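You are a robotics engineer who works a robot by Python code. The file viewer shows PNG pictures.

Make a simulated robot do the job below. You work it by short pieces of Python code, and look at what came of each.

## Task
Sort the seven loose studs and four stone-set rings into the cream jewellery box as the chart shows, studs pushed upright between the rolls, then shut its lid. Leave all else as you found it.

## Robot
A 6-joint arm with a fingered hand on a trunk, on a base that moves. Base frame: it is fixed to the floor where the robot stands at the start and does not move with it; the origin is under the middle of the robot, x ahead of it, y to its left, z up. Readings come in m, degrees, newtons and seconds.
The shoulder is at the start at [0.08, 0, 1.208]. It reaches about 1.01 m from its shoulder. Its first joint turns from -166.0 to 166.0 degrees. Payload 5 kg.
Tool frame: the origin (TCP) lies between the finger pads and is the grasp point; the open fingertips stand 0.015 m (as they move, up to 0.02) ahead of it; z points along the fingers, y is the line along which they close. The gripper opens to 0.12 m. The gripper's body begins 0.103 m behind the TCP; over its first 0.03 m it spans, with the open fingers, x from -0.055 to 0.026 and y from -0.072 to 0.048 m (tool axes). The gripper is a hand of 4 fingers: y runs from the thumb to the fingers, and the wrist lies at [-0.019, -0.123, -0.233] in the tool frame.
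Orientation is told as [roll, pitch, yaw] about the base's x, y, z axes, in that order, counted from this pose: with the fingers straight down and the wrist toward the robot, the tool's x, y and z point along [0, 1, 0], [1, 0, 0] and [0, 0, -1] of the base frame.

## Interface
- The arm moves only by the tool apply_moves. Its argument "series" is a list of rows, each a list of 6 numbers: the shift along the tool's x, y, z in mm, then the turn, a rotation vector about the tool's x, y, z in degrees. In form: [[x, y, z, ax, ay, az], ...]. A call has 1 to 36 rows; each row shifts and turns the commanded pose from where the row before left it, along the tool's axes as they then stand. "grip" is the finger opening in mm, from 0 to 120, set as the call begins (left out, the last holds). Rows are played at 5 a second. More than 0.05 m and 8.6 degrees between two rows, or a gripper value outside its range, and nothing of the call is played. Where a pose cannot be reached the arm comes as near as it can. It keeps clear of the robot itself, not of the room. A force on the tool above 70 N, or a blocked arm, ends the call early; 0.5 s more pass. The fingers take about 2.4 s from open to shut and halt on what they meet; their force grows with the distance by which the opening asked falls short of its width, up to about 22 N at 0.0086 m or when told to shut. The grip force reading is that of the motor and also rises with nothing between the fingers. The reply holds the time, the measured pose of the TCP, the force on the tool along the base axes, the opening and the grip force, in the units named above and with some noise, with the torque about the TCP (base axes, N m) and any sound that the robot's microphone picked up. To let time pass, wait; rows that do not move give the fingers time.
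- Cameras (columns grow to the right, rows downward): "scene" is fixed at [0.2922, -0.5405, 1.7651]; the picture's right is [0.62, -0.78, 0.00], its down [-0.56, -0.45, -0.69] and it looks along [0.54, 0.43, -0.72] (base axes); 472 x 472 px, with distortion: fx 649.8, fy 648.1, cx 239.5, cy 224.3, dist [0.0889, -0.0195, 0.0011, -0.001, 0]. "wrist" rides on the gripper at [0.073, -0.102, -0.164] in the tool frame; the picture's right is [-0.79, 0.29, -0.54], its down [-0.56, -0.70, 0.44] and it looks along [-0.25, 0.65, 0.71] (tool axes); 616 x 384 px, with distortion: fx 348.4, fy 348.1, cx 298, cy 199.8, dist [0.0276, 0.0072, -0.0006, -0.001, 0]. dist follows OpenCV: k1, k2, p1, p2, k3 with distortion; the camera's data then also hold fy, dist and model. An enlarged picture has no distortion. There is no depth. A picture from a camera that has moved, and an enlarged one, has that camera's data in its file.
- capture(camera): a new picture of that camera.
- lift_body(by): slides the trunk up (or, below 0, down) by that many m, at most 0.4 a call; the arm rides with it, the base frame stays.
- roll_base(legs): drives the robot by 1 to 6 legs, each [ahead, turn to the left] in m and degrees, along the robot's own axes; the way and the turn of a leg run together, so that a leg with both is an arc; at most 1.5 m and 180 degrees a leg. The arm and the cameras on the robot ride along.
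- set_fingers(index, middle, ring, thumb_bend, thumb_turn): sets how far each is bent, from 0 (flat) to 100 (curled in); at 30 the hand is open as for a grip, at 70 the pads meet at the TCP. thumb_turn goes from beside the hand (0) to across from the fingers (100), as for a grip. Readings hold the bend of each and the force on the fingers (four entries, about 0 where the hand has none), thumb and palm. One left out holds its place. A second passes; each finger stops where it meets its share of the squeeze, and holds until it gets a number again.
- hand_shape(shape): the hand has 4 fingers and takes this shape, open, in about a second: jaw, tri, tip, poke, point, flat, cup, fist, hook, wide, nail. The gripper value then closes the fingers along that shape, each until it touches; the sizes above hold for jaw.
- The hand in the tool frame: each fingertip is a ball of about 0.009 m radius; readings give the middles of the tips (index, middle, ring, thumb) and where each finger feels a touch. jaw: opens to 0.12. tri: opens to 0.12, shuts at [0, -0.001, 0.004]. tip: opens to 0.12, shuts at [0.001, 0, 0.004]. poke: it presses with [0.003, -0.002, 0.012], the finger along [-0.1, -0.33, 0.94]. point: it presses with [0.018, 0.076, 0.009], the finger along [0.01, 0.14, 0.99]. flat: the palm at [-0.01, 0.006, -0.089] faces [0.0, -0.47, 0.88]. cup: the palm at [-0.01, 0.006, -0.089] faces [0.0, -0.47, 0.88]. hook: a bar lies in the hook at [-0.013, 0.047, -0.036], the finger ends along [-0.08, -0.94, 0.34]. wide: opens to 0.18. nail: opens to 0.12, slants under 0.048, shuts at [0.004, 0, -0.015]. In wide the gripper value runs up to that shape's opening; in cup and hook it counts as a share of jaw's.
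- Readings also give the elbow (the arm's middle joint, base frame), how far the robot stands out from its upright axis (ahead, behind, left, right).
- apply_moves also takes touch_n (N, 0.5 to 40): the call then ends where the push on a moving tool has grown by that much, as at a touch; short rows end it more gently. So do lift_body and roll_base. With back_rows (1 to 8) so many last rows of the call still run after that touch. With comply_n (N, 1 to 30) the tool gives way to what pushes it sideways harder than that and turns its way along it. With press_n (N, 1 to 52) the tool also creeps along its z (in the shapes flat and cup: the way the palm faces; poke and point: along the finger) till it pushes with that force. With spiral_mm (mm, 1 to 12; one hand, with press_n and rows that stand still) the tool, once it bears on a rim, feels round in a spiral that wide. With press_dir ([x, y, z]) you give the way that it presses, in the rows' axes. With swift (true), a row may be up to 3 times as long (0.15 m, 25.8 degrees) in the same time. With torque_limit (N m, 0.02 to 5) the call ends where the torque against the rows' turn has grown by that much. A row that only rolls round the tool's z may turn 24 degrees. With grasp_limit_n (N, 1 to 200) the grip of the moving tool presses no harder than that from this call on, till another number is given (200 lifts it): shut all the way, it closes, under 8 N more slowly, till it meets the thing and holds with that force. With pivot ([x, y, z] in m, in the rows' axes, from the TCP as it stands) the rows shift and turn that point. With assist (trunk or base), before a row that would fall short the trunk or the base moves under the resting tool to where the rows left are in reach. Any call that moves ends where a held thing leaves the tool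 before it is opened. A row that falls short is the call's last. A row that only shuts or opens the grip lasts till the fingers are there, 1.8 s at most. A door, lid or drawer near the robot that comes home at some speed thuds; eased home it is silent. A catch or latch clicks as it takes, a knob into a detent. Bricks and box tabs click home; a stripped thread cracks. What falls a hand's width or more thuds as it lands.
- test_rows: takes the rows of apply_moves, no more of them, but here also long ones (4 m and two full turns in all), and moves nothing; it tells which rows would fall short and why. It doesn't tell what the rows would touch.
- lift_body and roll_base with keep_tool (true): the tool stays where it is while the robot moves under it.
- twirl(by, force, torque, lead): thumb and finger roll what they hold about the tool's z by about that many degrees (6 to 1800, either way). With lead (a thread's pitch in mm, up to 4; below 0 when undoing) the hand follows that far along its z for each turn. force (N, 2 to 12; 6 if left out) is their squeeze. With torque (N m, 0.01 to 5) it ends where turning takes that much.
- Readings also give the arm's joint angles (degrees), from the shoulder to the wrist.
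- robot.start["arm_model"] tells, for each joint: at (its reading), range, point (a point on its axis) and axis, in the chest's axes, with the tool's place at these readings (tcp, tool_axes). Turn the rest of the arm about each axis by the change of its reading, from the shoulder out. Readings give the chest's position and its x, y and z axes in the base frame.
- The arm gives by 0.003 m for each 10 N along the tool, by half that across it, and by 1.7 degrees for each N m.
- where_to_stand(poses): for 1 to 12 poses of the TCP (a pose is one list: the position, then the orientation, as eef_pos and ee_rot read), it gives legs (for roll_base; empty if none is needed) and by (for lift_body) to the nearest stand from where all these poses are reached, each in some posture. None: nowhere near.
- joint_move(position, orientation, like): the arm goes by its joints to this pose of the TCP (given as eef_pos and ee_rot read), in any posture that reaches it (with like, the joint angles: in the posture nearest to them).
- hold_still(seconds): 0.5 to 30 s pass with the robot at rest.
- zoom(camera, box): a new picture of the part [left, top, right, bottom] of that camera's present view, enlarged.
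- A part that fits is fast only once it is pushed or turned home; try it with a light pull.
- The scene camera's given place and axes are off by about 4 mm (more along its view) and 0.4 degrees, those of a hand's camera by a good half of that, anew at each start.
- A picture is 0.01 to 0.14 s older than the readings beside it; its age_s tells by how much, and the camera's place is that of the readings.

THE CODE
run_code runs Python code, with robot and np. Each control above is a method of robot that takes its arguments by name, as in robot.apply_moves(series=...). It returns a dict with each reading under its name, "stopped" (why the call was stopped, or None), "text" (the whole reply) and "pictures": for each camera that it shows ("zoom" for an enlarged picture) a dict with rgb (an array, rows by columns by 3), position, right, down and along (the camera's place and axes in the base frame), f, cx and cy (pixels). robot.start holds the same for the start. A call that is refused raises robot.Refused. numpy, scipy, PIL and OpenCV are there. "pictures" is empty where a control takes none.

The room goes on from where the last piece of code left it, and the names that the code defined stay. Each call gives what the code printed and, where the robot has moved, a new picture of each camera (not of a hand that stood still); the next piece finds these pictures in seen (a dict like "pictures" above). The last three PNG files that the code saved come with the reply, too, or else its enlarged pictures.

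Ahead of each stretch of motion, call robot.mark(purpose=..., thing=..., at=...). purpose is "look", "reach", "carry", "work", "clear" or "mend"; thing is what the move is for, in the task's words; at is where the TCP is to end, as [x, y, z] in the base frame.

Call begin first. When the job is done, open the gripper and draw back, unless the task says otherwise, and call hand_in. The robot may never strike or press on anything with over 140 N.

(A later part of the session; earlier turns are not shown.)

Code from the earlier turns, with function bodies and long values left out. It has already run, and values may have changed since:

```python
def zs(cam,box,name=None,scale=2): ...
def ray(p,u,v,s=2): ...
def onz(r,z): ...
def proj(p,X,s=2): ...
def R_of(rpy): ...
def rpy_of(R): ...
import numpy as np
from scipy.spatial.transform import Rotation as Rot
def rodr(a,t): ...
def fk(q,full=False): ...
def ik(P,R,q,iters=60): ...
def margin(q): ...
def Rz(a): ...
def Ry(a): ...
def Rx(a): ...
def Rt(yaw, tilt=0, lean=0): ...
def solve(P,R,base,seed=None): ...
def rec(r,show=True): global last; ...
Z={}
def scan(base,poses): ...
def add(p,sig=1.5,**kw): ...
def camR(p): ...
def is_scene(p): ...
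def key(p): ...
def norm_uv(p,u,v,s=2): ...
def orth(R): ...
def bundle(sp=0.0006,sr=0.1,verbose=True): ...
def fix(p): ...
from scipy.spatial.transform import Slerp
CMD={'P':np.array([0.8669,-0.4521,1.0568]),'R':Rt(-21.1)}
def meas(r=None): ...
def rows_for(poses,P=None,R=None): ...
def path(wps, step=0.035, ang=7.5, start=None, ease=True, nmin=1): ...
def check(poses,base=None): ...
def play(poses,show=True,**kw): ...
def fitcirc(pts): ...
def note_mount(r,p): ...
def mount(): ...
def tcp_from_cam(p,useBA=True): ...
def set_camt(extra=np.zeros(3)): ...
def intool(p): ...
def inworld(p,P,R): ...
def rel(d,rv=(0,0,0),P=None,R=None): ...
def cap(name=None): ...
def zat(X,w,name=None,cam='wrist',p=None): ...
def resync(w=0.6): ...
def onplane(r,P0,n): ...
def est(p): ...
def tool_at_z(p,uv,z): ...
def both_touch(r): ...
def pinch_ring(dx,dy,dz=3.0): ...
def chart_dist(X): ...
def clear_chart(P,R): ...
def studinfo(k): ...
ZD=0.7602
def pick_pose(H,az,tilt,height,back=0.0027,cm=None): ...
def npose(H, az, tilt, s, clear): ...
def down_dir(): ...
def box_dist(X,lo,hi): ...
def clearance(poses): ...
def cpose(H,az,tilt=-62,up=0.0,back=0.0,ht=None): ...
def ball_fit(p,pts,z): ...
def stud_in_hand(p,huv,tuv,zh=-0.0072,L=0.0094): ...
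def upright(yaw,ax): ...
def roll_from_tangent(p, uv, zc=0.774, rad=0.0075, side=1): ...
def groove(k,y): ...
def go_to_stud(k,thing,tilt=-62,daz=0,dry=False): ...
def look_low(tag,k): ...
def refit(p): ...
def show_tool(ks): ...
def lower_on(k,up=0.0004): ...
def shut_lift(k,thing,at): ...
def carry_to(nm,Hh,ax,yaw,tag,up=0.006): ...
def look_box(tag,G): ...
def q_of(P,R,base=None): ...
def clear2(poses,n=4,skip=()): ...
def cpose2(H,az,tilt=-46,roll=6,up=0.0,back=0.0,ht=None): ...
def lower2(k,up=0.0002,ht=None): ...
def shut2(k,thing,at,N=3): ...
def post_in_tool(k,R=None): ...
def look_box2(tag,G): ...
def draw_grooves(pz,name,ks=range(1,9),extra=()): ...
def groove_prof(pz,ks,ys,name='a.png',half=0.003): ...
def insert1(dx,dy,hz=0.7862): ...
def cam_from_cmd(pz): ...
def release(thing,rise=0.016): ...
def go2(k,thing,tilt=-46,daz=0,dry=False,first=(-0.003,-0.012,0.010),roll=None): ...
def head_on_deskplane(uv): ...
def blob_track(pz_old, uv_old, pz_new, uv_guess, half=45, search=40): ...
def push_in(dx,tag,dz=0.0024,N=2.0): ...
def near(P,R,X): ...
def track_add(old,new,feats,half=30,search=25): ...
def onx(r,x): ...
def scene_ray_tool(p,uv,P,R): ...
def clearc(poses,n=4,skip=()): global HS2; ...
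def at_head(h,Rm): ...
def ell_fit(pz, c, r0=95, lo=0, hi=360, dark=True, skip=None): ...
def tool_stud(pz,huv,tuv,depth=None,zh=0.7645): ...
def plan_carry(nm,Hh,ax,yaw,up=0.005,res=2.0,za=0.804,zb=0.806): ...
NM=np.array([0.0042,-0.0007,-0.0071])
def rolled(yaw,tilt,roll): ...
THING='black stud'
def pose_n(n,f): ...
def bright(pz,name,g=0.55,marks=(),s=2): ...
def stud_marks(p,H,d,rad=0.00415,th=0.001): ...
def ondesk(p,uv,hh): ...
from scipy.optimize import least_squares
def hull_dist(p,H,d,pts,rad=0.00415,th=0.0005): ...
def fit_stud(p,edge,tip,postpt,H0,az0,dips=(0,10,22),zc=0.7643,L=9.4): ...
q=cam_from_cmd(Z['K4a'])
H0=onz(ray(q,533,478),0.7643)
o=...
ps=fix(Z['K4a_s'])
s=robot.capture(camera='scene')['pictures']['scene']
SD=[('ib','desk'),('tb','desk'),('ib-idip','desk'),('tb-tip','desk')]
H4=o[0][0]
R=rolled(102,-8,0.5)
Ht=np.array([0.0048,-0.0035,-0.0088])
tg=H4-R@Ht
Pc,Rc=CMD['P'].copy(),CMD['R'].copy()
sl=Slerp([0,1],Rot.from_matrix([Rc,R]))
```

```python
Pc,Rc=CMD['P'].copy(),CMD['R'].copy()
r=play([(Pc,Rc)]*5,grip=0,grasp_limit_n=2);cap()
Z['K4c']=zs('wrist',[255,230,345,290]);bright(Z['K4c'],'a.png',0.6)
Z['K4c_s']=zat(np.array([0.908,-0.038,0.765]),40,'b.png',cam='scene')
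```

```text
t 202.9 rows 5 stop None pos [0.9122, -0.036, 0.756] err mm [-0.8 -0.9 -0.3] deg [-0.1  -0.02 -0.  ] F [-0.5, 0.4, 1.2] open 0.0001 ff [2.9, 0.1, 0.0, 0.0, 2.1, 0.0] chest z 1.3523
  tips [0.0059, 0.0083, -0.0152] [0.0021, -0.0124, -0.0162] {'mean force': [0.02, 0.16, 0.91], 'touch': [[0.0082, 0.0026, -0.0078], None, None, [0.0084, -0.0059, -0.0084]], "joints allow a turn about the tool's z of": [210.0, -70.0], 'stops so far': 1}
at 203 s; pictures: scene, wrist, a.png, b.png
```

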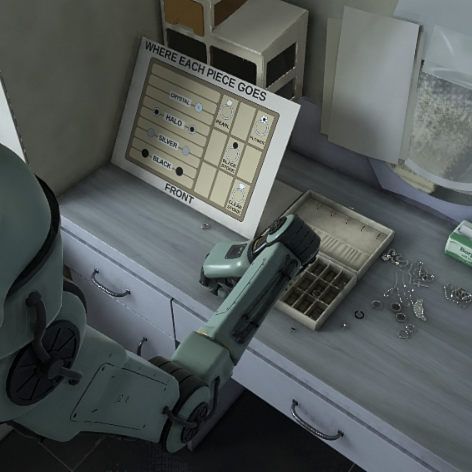

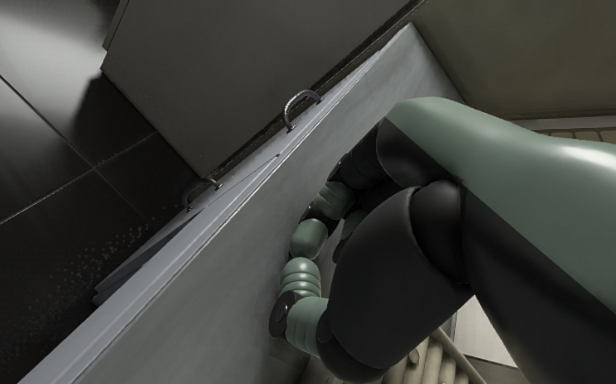

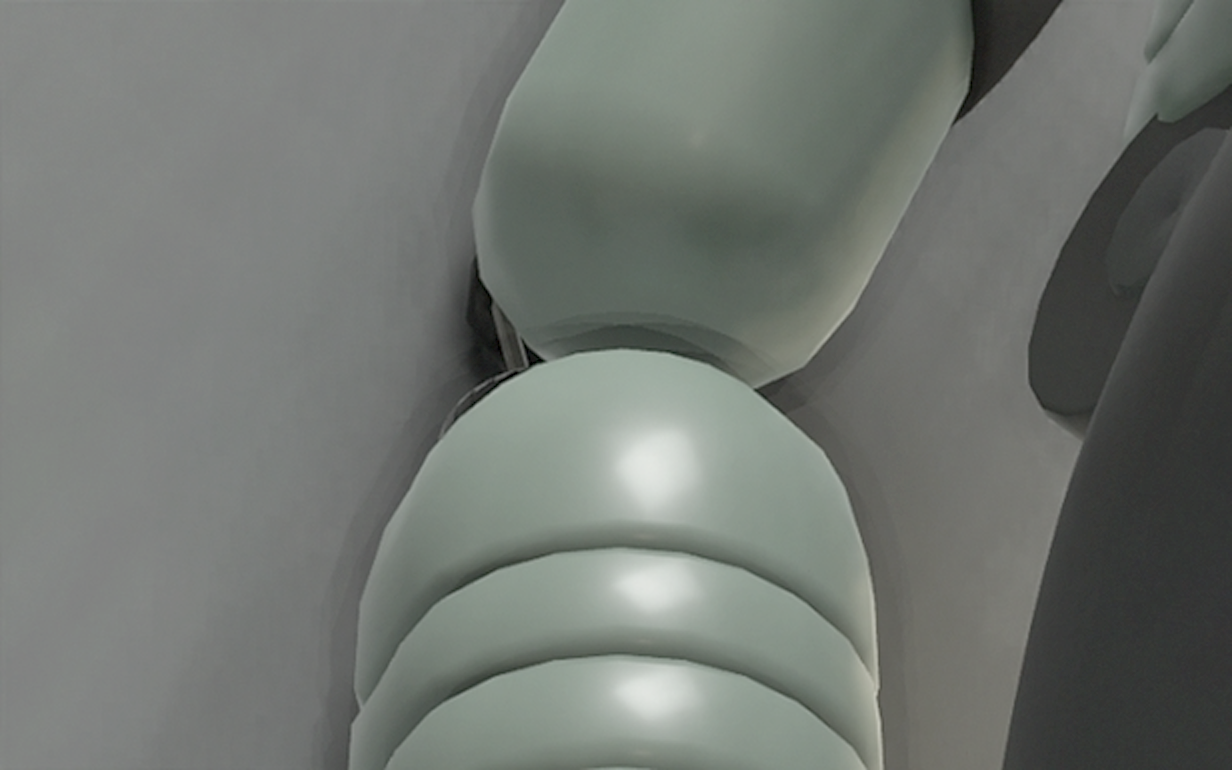

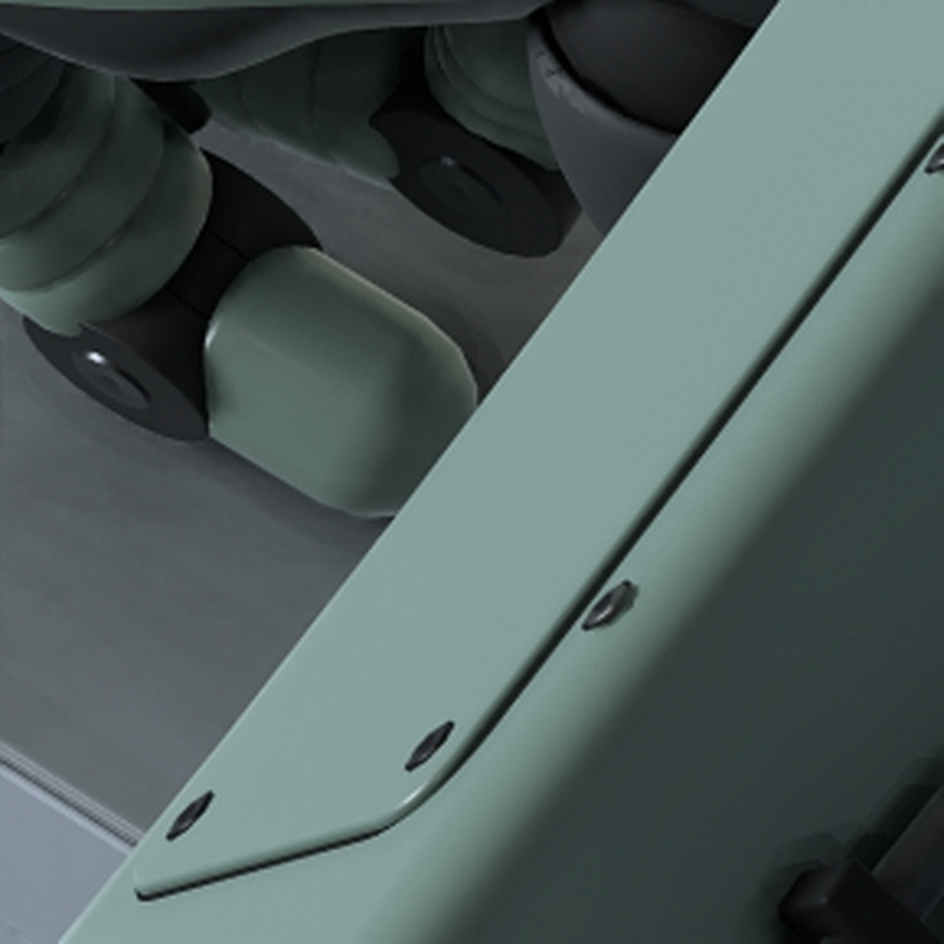

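```python
Z['K4d']=zs('wrist',[275,243,315,268]);bright(Z['K4d'],'a.png',0.5)
pt=intool(Z['K4c'])
for z in (-0.0065,-0.0075,-0.0085):
    o_,d_=ray(pt,497,305);print(z,o_+d_*(z-o_[2])/d_[2],end=' ');o_,d_=ray(pt,519,365);print(o_+d_*(z-o_[2])/d_[2])
```

```text
-0.0065 [ 0.0081  0.0046 -0.0065] [ 0.0061  0.0026 -0.0065]
-0.0075 [ 0.0085  0.0039 -0.0075] [ 0.0065  0.0019 -0.0075]
-0.0085 [ 0.0089  0.0032 -0.0085] [ 0.007   0.0013 -0.0085]
at 203 s; pictures: a.png
```

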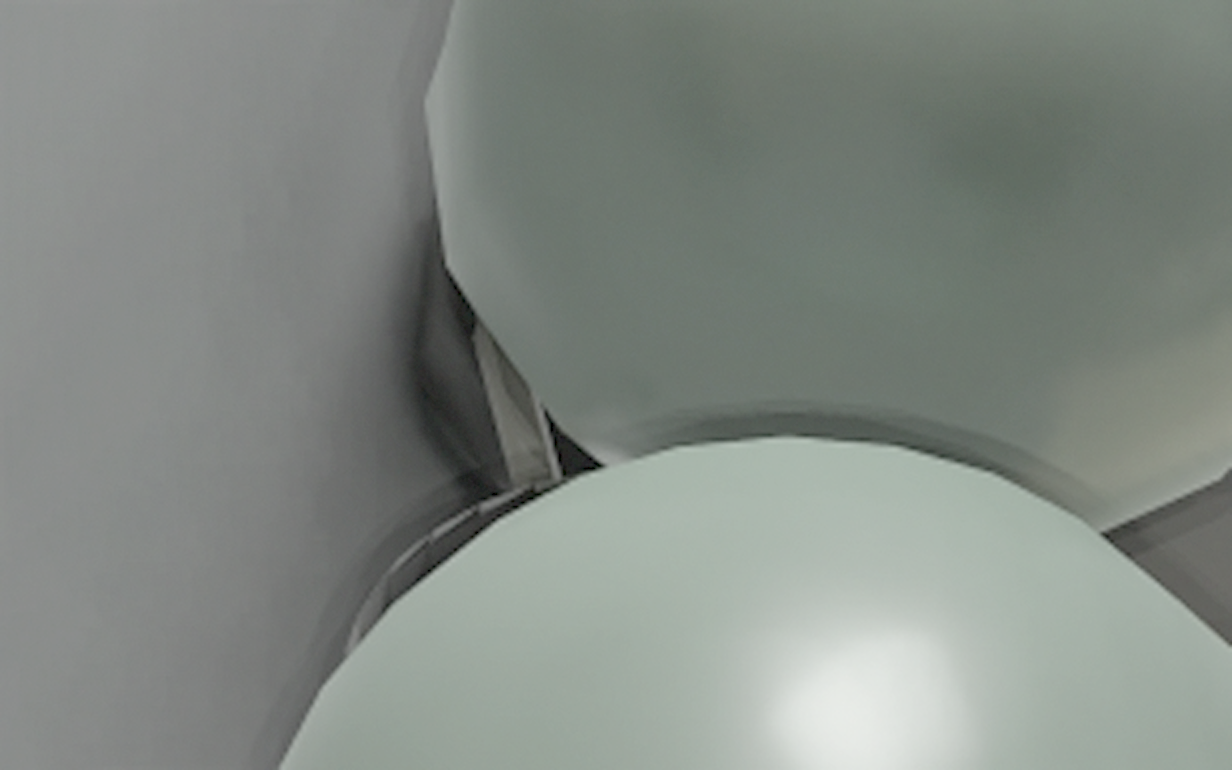

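```python
resync(0.5)
Pc,Rc=CMD['P'].copy(),CMD['R'].copy();Ht=np.array([0.0042,-0.003,-0.009]);H=Pc+Rc@Ht;print(H)
pp=[]
for f in (0.1,0.32,0.56,0.8,0.95,1):
    r_=Rot.from_euler('z',28*f,degrees=True).as_matrix()@Rc;pp.append((H+np.array([-0.004,0.003,0])*f-r_@Ht,r_))
print(check(pp),clearc(pp,4,SD))
robot.mark(purpose='mend',thing=THING,at=[round(float(v),4) for v in pp[-1][0]])
r=play(pp);cap()
Z['K4e']=zs('wrist',[255,230,345,290]);bright(Z['K4e'],'a.png',0.6)
```

```text
[ 0.9081 -0.04    0.7643]
('margin 9, max step 6', array([ -28.,   28.,   65.,   36., -106., -119.])) [('tip-tmcp/front', 6.5), ('tip/desk', 8.5), ('tip/front', 8.7), ('idip/desk', 8.9)]
t 204.5 rows 6 stop None pos [0.9056, -0.0314, 0.7558] err mm [-0.7 -0.3 -0.2] deg [ 0.16 -0.24  0.1 ] F [-0.5, 0.2, 0.8] open 0.0001 ff [2.9, 0.0, 0.1, 0.1, 1.4, 0.0] chest z 1.3523
  tips [0.0059, 0.0083, -0.0152] [0.0024, -0.0114, -0.0155] {'touch': [[0.0086, 0.0029, -0.0071], None, None, [0.0079, -0.0058, -0.0062]], "joints allow a turn about the tool's z of": [240.0, -30.0], 'stops so far': 1}
at 204 s; pictures: scene, wrist, a.png
```

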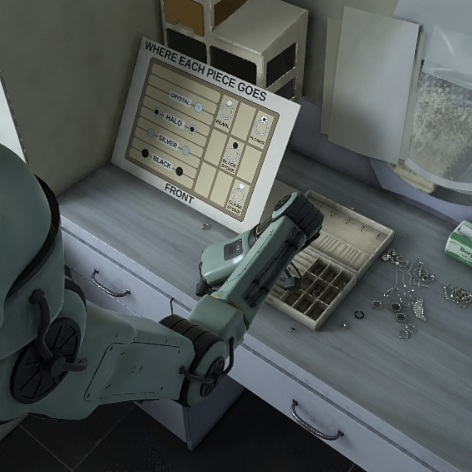

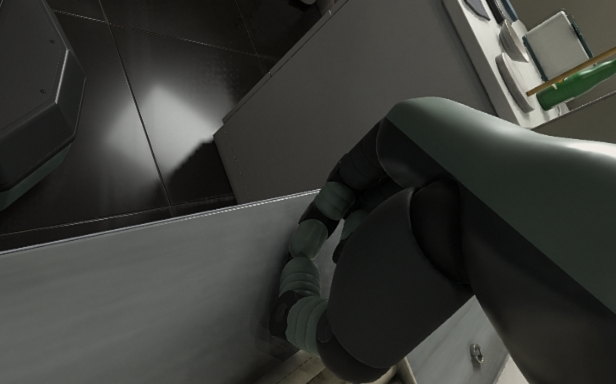

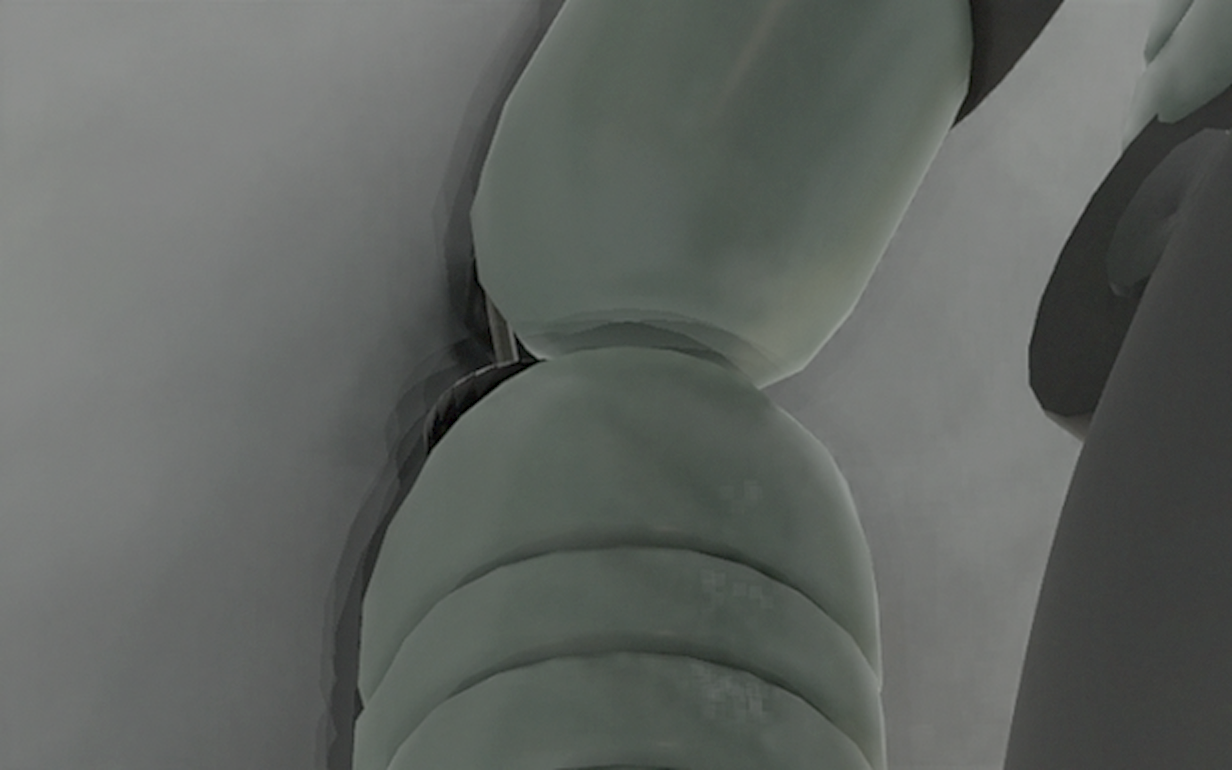

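```python
resync(0.5)
Pc,Rc=CMD['P'].copy(),CMD['R'].copy();H=Pc+Rc@np.array([0.0047,-0.003,-0.009]);H[2]=0.7643;print(H)
HD=np.array([0.0043,-0.001,-0.0098])   # deep rim grip: head between the finger tips
Rg=rolled(70,-7,0);tg=H+[0,0,0.007]-Rg@HD
sl=Slerp([0,1],Rot.from_matrix([Rc,Rg]));h0=Pc+Rc@HD
pp=[(Pc,Rc),(Pc,Rc),(Pc+[0,0,0.0005],Rc),(Pc+[0,0,0.004],Rc)]
for f,z in ((0.06,0.008),(0.18,0.010),(0.31,0.010),(0.44,0.010),(0.57,0.010),(0.70,0.010),(0.83,0.0095),(0.94,0.008),(1,0.007)):
    r_=sl(f).as_matrix();pp.append((h0+(H-h0)*f+[0,0,z]-r_@HD,r_))
print(check(pp),clear2(pp,4,SD),clear2([(tg-[0,0,0.007],Rg)],5))
robot.mark(purpose='reach',thing=THING,at=[round(float(v),4) for v in tg-[0,0,0.007]])
r=play(pp,grip=13);cap()
Z['K5a']=zs('wrist',[255,230,345,290]);bright(Z['K5a'],'a.png',0.6)
Z['K5a_2']=zs('wrist',[130,110,440,384],'b.png')
```

```text
[ 0.9037 -0.0375  0.7643]
('margin 8, max step 7', array([-28.,  10.,  93.,  30., -80., -64.])) [('tip-tmcp/front', 5.0), ('mpip/front', 6.1), ('mpip/left', 6.1), ('tip/front', 6.2)] [('ib/desk', -0.1), ('mpip/front', 1.5), ('mpip/left', 1.5), ('tb/desk', 1.6), ('ib-idip/desk', 2.5)]
t 208.2 rows 13 stop None pos [0.9081, -0.0381, 0.7638] err mm [-1.   0.3  1.7] deg [ 0.14  0.38 -0.1 ] F [-0.8, -0.3, -0.8] open 0.0128 ff [0.0, 0.1, 0.0, 0.0, 0.0, 0.0] chest z 1.3523
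  tips [0.0039, 0.016, -0.0141] [0.0017, -0.0158, -0.0168] {"joints allow a turn about the tool's z of": [170.0, -90.0], 'stops so far': 1}
at 208 s; pictures: scene, wrist, a.png, b.png
```

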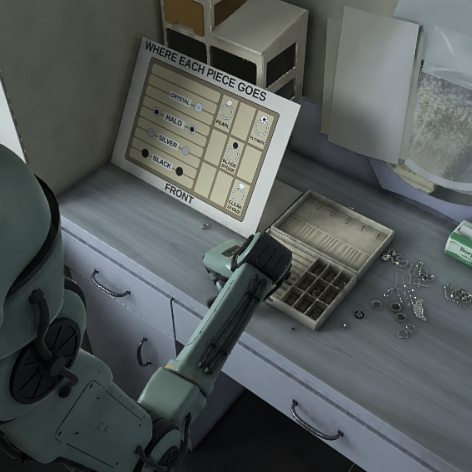

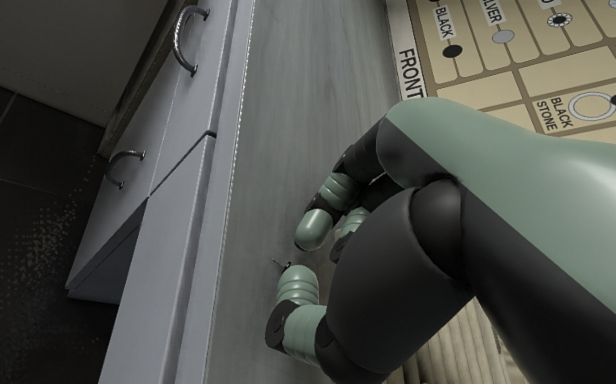

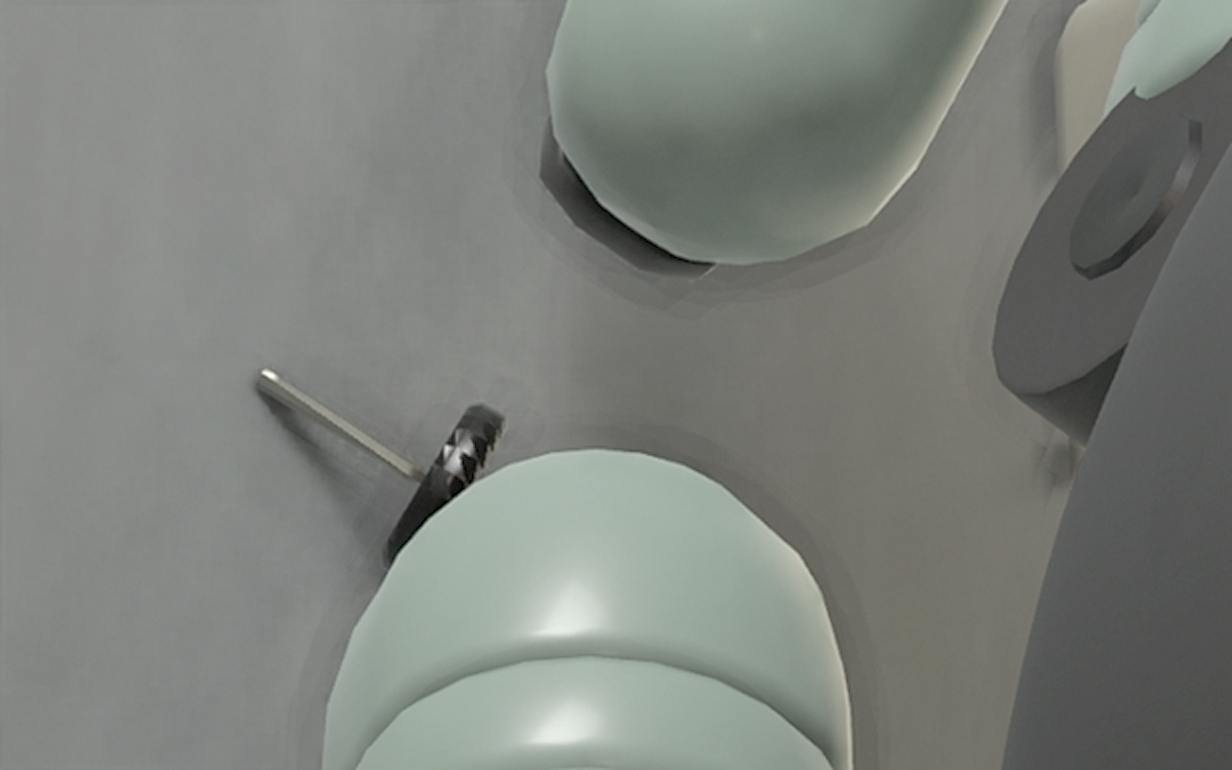

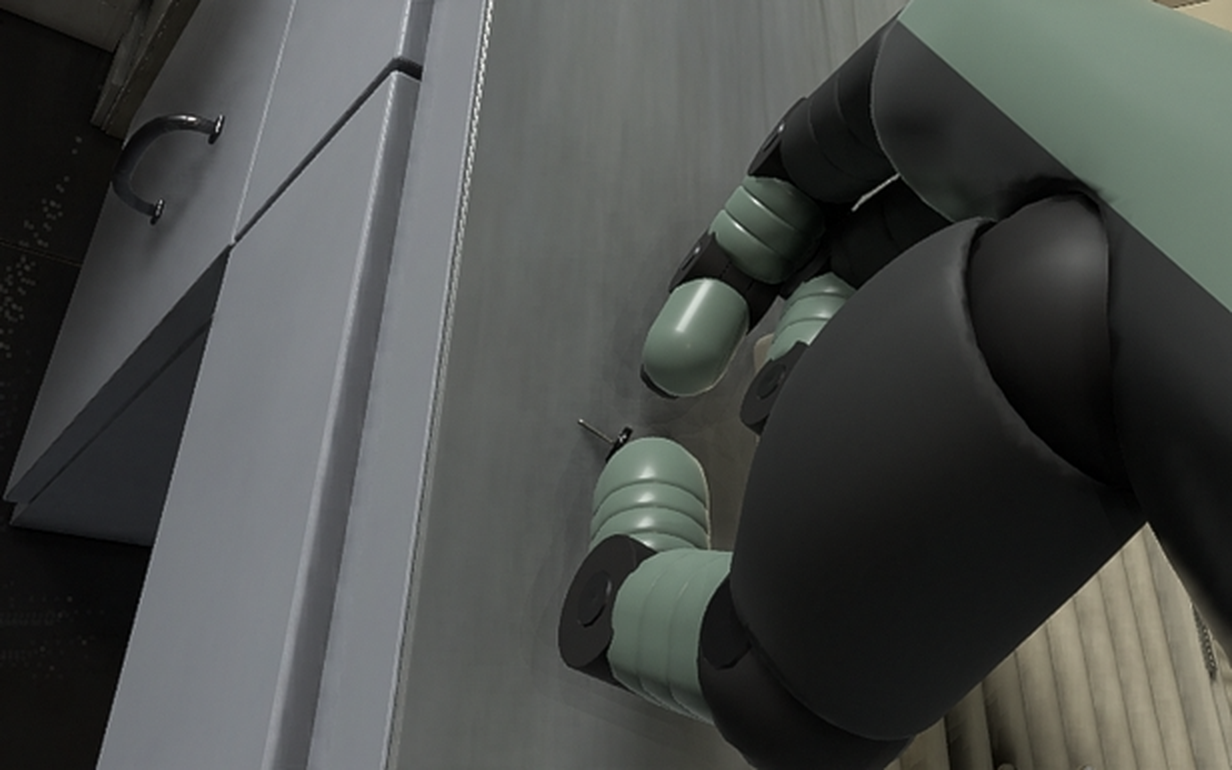

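```python
resync(0.7);print(CMD['P'])
q=cam_from_cmd(Z['K5a'])
H5=onz(ray(q,447,488),0.7644);T5=onz(ray(q,266,379),0.7607);d=T5-H5;print(H5,T5,np.linalg.norm(d),np.degrees(np.arctan2(d[1],d[0])))
print('tool',CMD['R'].T@(H5-CMD['P']),CMD['R'].T@d/np.linalg.norm(d))
bright(Z['K5a'],'a.png',0.6,marks=stud_marks(q,H5,d,0.0041,0.0007))
for yaw in (66,70,74):
    for tilt in (-7,-10,-13):
        Rg=rolled(yaw,tilt,0);print(yaw,tilt,clear2([(H5-Rg@HD,Rg)],3,SD))
```

```text
[ 0.9087 -0.0379  0.7628]
[ 0.9026 -0.0379  0.7644] [ 0.8952 -0.0337  0.7607] 0.009299957253754652 150.79374011775616
tool [ 0.0055 -0.002  -0.0022] [0.946  0.146  0.2894]
66 -7 [('mpip/front', 0.5), ('mpip/left', 0.6), ('rpip/front', 4.8)]
66 -10 [('mpip/front', 2.1), ('mpip/left', 2.1), ('rpip/front', 6.6)]
66 -13 [('mpip/front', 3.7), ('mpip/left', 3.7), ('idip/desk', 7.5)]
70 -7 [('mpip/front', 2.5), ('mpip/left', 2.5), ('rpip/front', 4.8)]
70 -10 [('mpip/front', 4.1), ('mpip/left', 4.1), ('rpip/front', 6.6)]
70 -13 [('mpip/front', 5.8), ('mpip/left', 5.8), ('idip/desk', 7.5)]
74 -7 [('mpip/front', 4.7), ('mpip/left', 4.7), ('rpip/front', 4.8)]
74 -10 [('mpip/front', 6.3), ('mpip/left', 6.3), ('rpip/front', 6.6)]
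74 -13 [('idip/desk', 7.5), ('mpip/front', 8.0), ('mpip/left', 8.0)]
at 208 s; pictures: a.png
```

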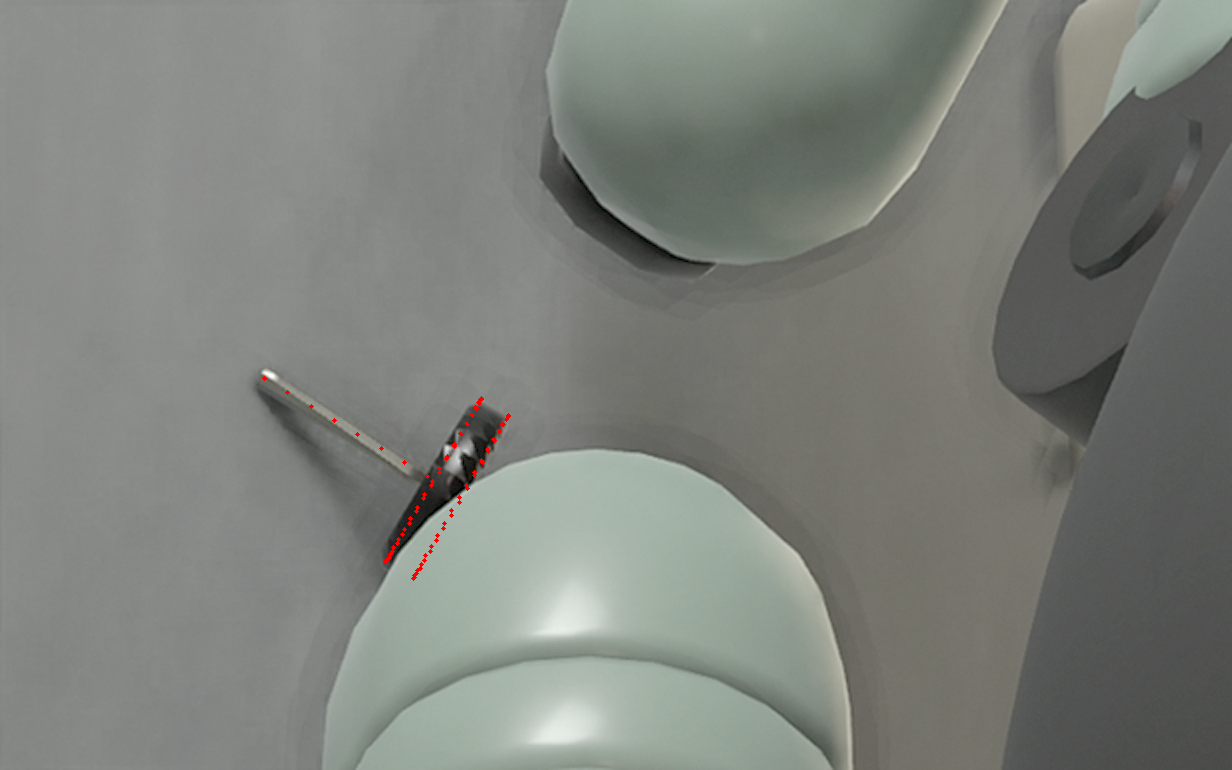

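```python
HD=np.array([0.0041,-0.001,-0.0095])
Pc,Rc=CMD['P'].copy(),CMD['R'].copy();Rg=rolled(64,-13,0);sl=Slerp([0,1],Rot.from_matrix([Rc,Rg]))
h0=Pc+Rc@HD;h1=H5+[0,0,0.0008]
pp=[(h0+(h1-h0)*[a,a,f]-sl(a).as_matrix()@HD,sl(a).as_matrix()) for a,f in ((0.45,0.15),(0.9,0.5),(1,0.85),(1,1))]
print(clear2(pp,4,SD))
r=play(pp,grip=12);cap()
Z['K5b']=zs('wrist',[255,230,345,290]);d5=d/np.linalg.norm(d)
bright(Z['K5b'],'a.png',0.6,marks=stud_marks(intool(Z['K5b']),HD+[0.0002,0,0.0008],Rg.T@d5,0.0041,0.0007))
```

```text
[('mpip/front', 3.6), ('mpip/left', 3.6), ('idip/desk', 8.6), ('tip/desk', 9.1)]
t 209.3 rows 4 stop None pos [0.9101, -0.0396, 0.7569] err mm [1.5 0.1 0. ] deg [-0.18  0.09 -0.1 ] F [0.4, -1.3, 1.1] open 0.0123 ff [0.7, 0.0, 0.1, 0.0, 0.1, 0.0] chest z 1.3523
  tips [0.0049, 0.0144, -0.015] [0.0017, -0.0158, -0.0168] {'touch': [[0.011, 0.0101, -0.0066], None, None, None], "joints allow a turn about the tool's z of": [180.0, -100.0], 'stops so far': 1}
at 209 s; pictures: scene, wrist, a.png
```

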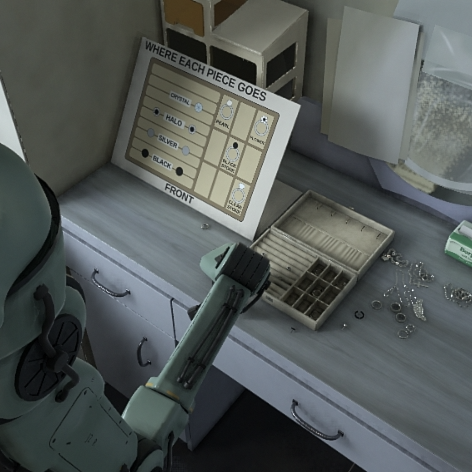

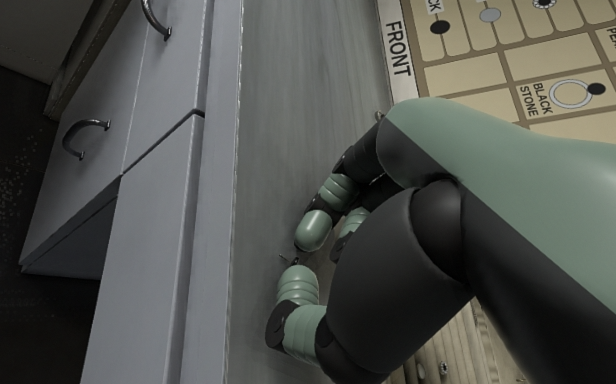

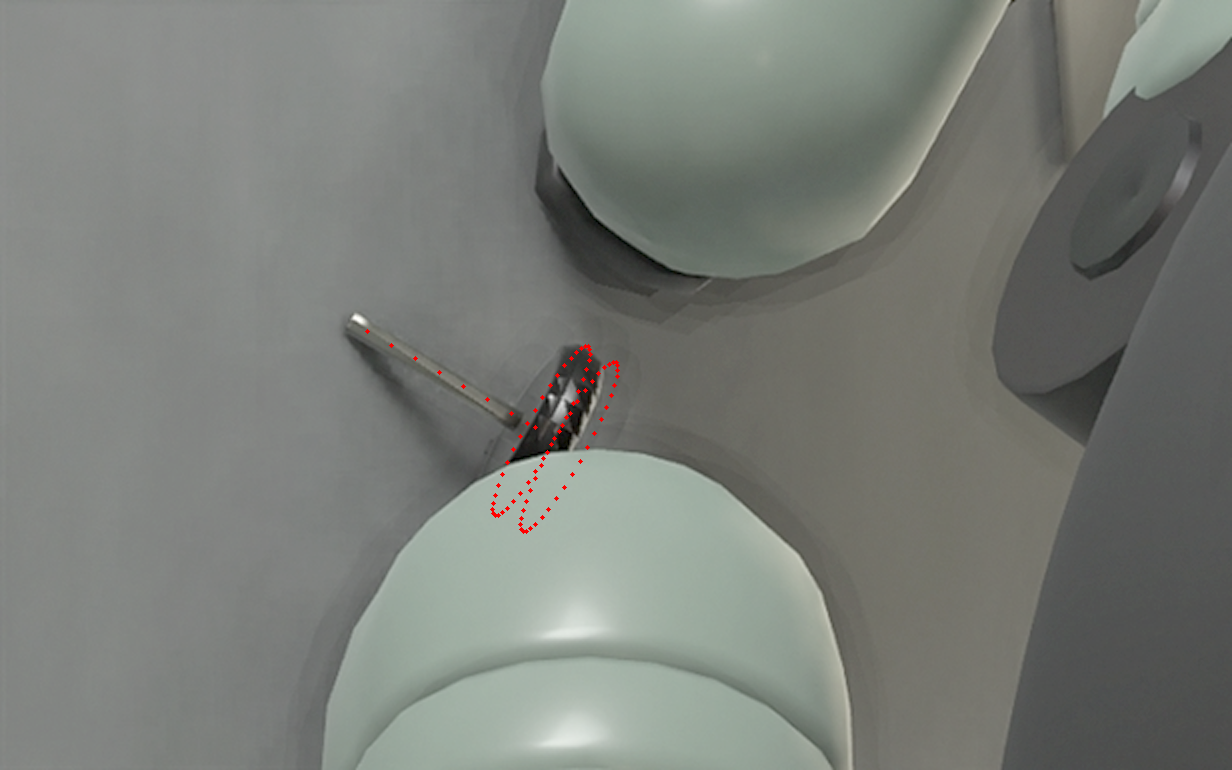

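```python
resync(0.5)
Pc,Rc=CMD['P'].copy(),CMD['R'].copy();ex=Rc[:,0].copy();ex[2]=0;ex/=np.linalg.norm(ex)
r=play([(Pc+ex*a+[0,0,z],Rc) for a,z in ((0.001,0.0003),(0.0012,0.0003),(0.0012,0.0003),(0.0012,0.0003),(0.0012,0.0003),(0.0012,0.0003))],grip=0,grasp_limit_n=3);cap()
Z['K5c']=zs('wrist',[255,230,345,290])
bright(Z['K5c'],'a.png',0.6,marks=stud_marks(intool(Z['K5c']),HD,Rg.T@d5,0.0041,0.0007))
Z['K5c_s']=zat(H5,40,'b.png',cam='scene')
```

```text
t 210.9 rows 6 stop None pos [0.9083, -0.0411, 0.7567] err mm [ 0.4 -2.3 -0.6] deg [-0.04  0.15 -0.04] F [-0.7, 0.0, 2.0] open 0.001 ff [4.0, 0.0, 0.0, 0.1, 3.6, 0.1] chest z 1.3523
  tips [0.0047, 0.0088, -0.0151] [0.0032, -0.0123, -0.0159] {'mean force': [0.17, 0.28, 1.88], 'touch': [[0.0054, 0.0027, -0.0091], None, None, [0.0056, -0.0047, -0.0094]], "joints allow a turn about the tool's z of": [180.0, -100.0], 'stops so far': 1}
at 211 s; pictures: scene, wrist, a.png, b.png
```

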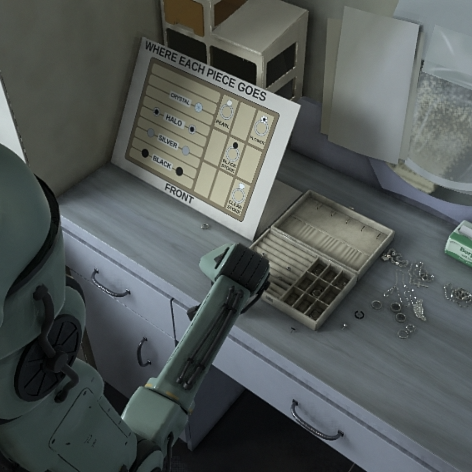

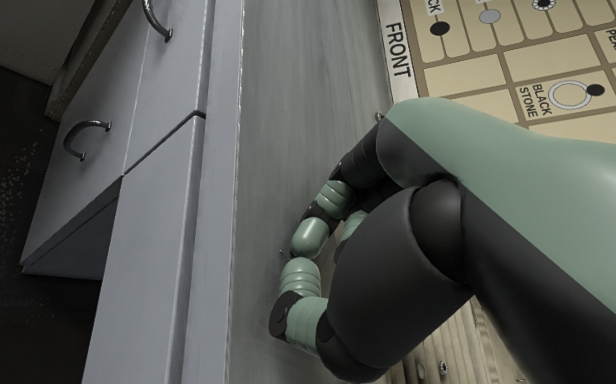

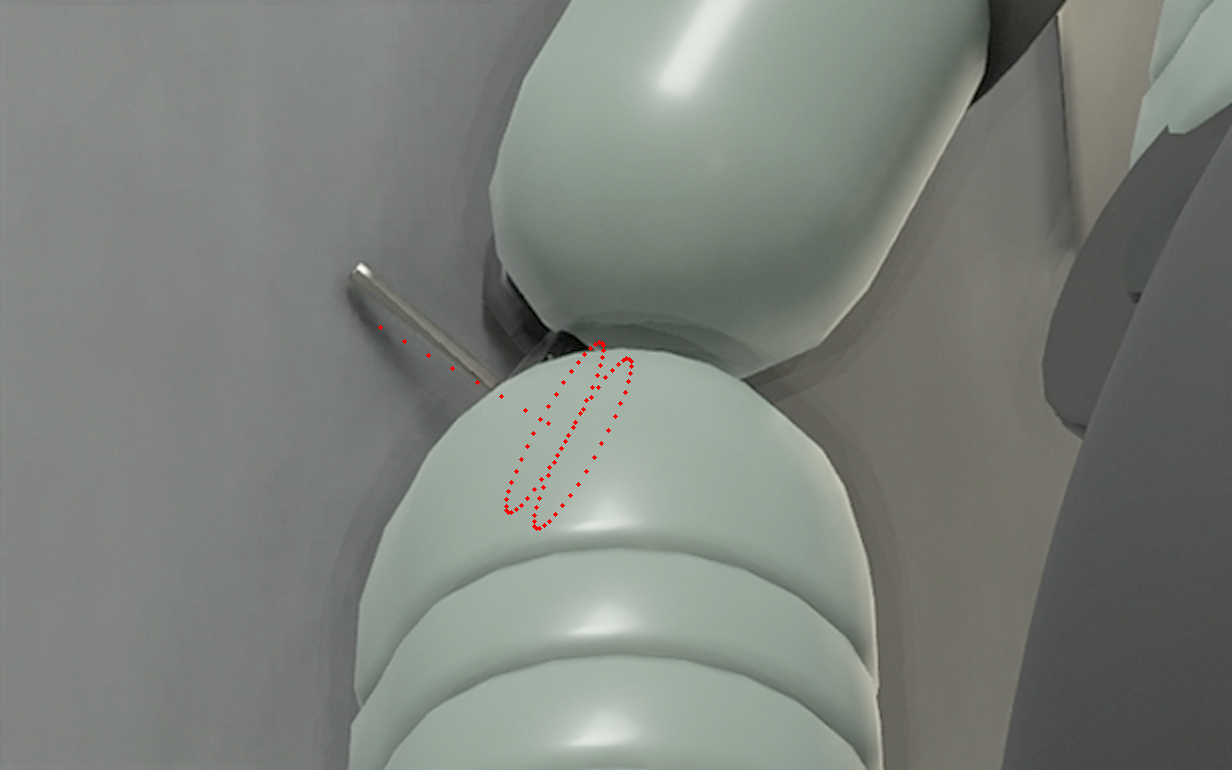

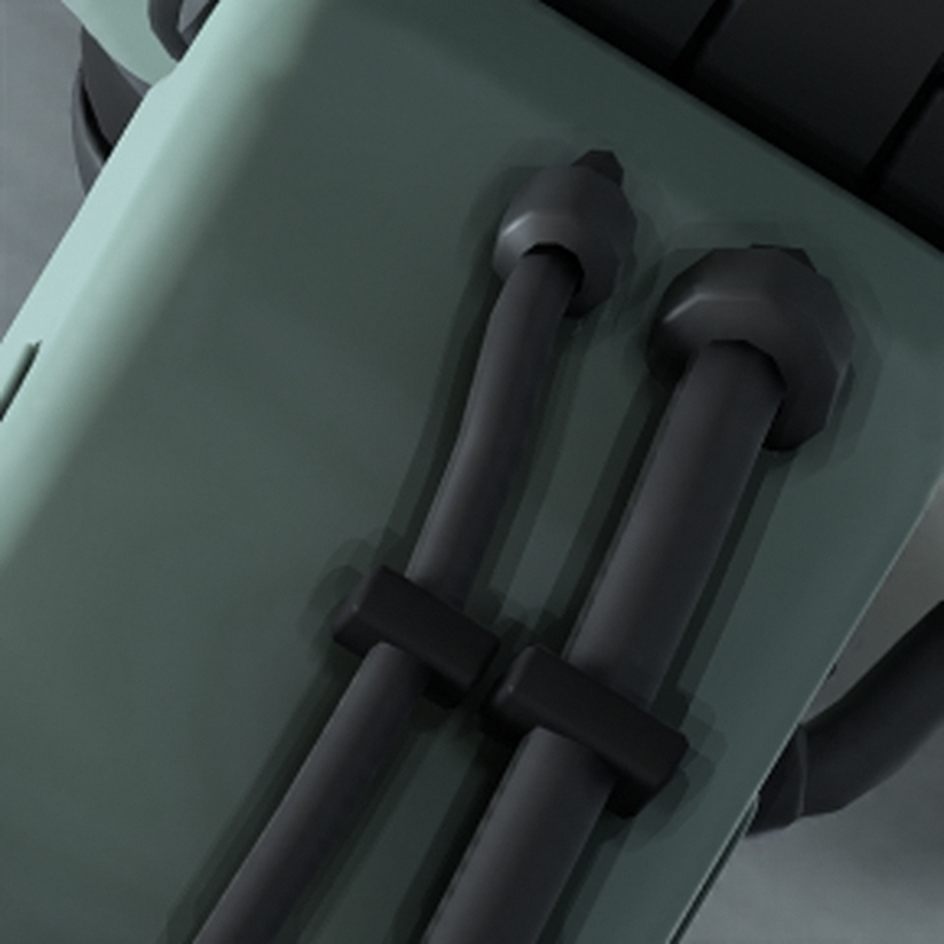

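```python
resync(0.5)
robot.mark(purpose='carry',thing=THING,at=[0.968,-0.046,0.779])
Pc,Rc=CMD['P'].copy(),CMD['R'].copy()
r=play([(Pc+[0,0,dz],Rc) for dz in (0.001,0.004,0.008,0.011)]);cap()
Z['K5d']=zs('wrist',[255,230,345,290])
bright(Z['K5d'],'a.png',0.6,marks=stud_marks(intool(Z['K5d']),HD,Rg.T@d5,0.0041,0.0007))
```

```text
t 212.1 rows 4 stop None pos [0.9065, -0.0386, 0.7686] err mm [-1.3  1.1  0.7] deg [-0.05 -0.   -0.02] F [0.4, 0.0, 0.4] open 0.0007 ff [2.4, 0.0, 0.0, 0.1, 2.5, 0.0] chest z 1.3523
  tips [0.0047, 0.0088, -0.0151] [0.0026, -0.0106, -0.0158] {'touch': [[0.0064, 0.0026, -0.0079], None, None, [0.0061, -0.0055, -0.0067]], "joints allow a turn about the tool's z of": [170.0, -90.0], 'stops so far': 1}
at 212 s; pictures: scene, wrist, a.png
```

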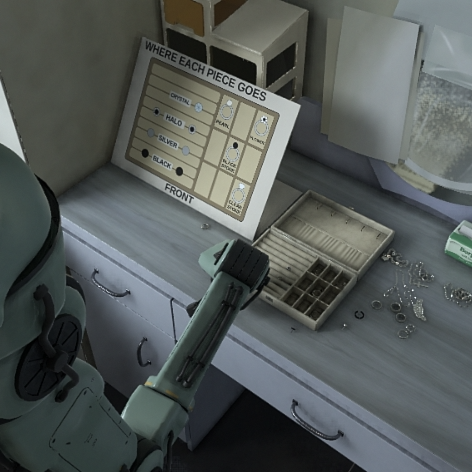

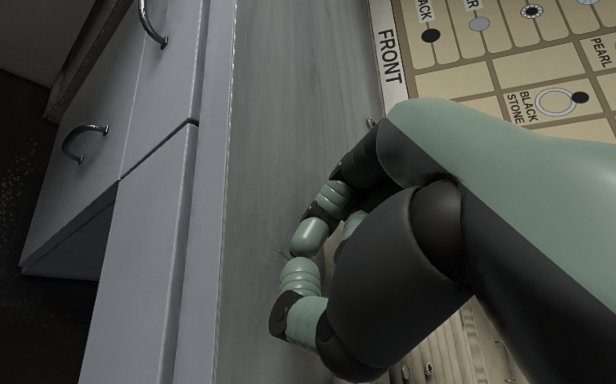

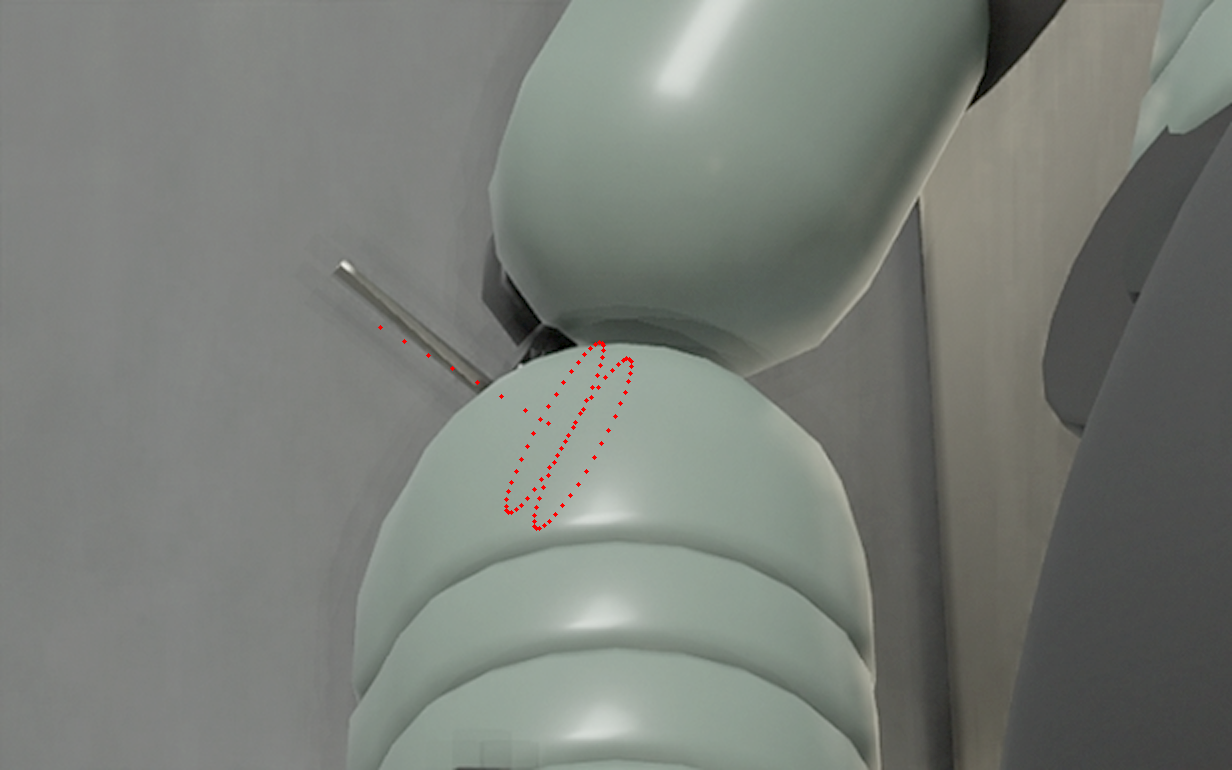

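```python
Z['K5e']=zs('wrist',[255,230,345,290])
print('shift since last picture',blob_track(Z['K5d'],(360,280),Z['K5e'],(360,280)))
pt=intool(Z['K5d'])
def tip_on_ray(p,uv,H,L=0.0094):
    o,d=ray(p,*uv);t0=(H-o)@d;perp=np.linalg.norm(o+d*t0-H);s=np.sqrt(max(L**2-perp**2,0));return o+d*(t0-s),o+d*(t0+s),perp
for z in (-0.0075,-0.0083,-0.009):
    o_,d_=ray(pt,522,418);Hh=o_+d_*(z-o_[2])/d_[2];a,b,pr=tip_on_ray(pt,(344,267),Hh);print(Hh,(a-Hh)/0.0094,(b-Hh)/0.0094,pr)
# the pose on the desk just before the lift
pc_=intool(Z['K5c']);n_=CMD['R'].T@np.array([0,0,1.]);c=np.array([0.011,0.0101,-0.0064])
Ta=ondesk(pc_,(359,270),0.0005);Ha=ondesk(pc_,(534,420),0.0042);print('on desk',Ha,(Ta-Ha)/np.linalg.norm(Ta-Ha),np.linalg.norm(Ta-Ha))
ax=(Ta-Ha)/np.linalg.norm(Ta-Ha);o_,d_=ray(pt,522,418);Hh=o_+d_*(-0.0085-o_[2])/d_[2]
bright(Z['K5d'],'a.png',0.6,marks=stud_marks(pt,Hh,ax,0.0041,0.0007))
for yaw in (12,18,25):
  for tilt in (-35,-42):
    Rg=rolled(yaw,tilt,-4);v=Rg@ax;Hw=np.array([groove(1,-0.036),-0.038,0.7862])
    print(yaw,tilt,'az %.0f dip %.0f'%(np.degrees(np.arctan2(v[1],v[0])),np.degrees(np.arcsin(-v[2]))),q_of(Hw-Rg@Hh,Rg),clearc([(Hw-Rg@Hh,Rg)],4))
```

```text
shift since last picture ((np.int64(360), np.int64(280)), 1.0)
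[ 0.0056 -0.0003 -0.0075] [1.0224 0.2815 0.1843] [1.0224 0.2815 0.1843] 0.01011780292509102
[ 0.0059 -0.0008 -0.0083] [1.0172 0.28   0.1834] [1.0172 0.28   0.1834] 0.010065957994108433
[ 0.0062 -0.0013 -0.009 ] [1.0126 0.2787 0.1826] [1.0126 0.2787 0.1826] 0.010020593679498663
on desk [ 0.0058 -0.0013 -0.0095] [0.9506 0.2633 0.1647] 0.009877076771113713
12 -35 az 85 dip 44 ([-52.0, 16.0, 84.0, -39.0, -75.0, 7.0], 40) [('ib/rolls', 1.0), ('tb/front', 1.7), ('tb-tip/front', 1.7), ('ib-idip/rolls', 2.9)]
12 -42 az 83 dip 51 ([-54.0, 17.0, 80.0, -46.0, -76.0, 8.0], 39) [('ib/rolls', 0.6), ('tb-tip/front', 1.2), ('tb/front', 1.2), ('ib-idip/rolls', 2.4)]
18 -35 az 91 dip 44 ([-51.0, 14.0, 87.0, -36.0, -72.0, 1.0], 43) [('ib/rolls', 1.0), ('tb/front', 1.7), ('tb-tip/front', 1.7), ('ib-idip/rolls', 2.9)]
18 -42 az 89 dip 51 ([-54.0, 15.0, 84.0, -44.0, -72.0, 3.0], 43) [('ib/rolls', 0.6), ('tb-tip/front', 1.2), ('tb/front', 1.2), ('ib-idip/rolls', 2.4)]
25 -35 az 98 dip 44 ([-50.0, 12.0, 90.0, -32.0, -68.0, -7.0], 47) [('ib/rolls', 1.0), ('tb-tip/front', 1.7), ('tb/front', 1.8), ('ib-idip/rolls', 2.9)]
25 -42 az 96 dip 51 ([-52.0, 12.0, 87.0, -40.0, -67.0, -5.0], 48) [('ib/rolls', 0.6), ('tb-tip/front', 1.2), ('tb/front', 1.2), ('ib-idip/rolls', 2.4)]
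at 212 s; pictures: a.png
```

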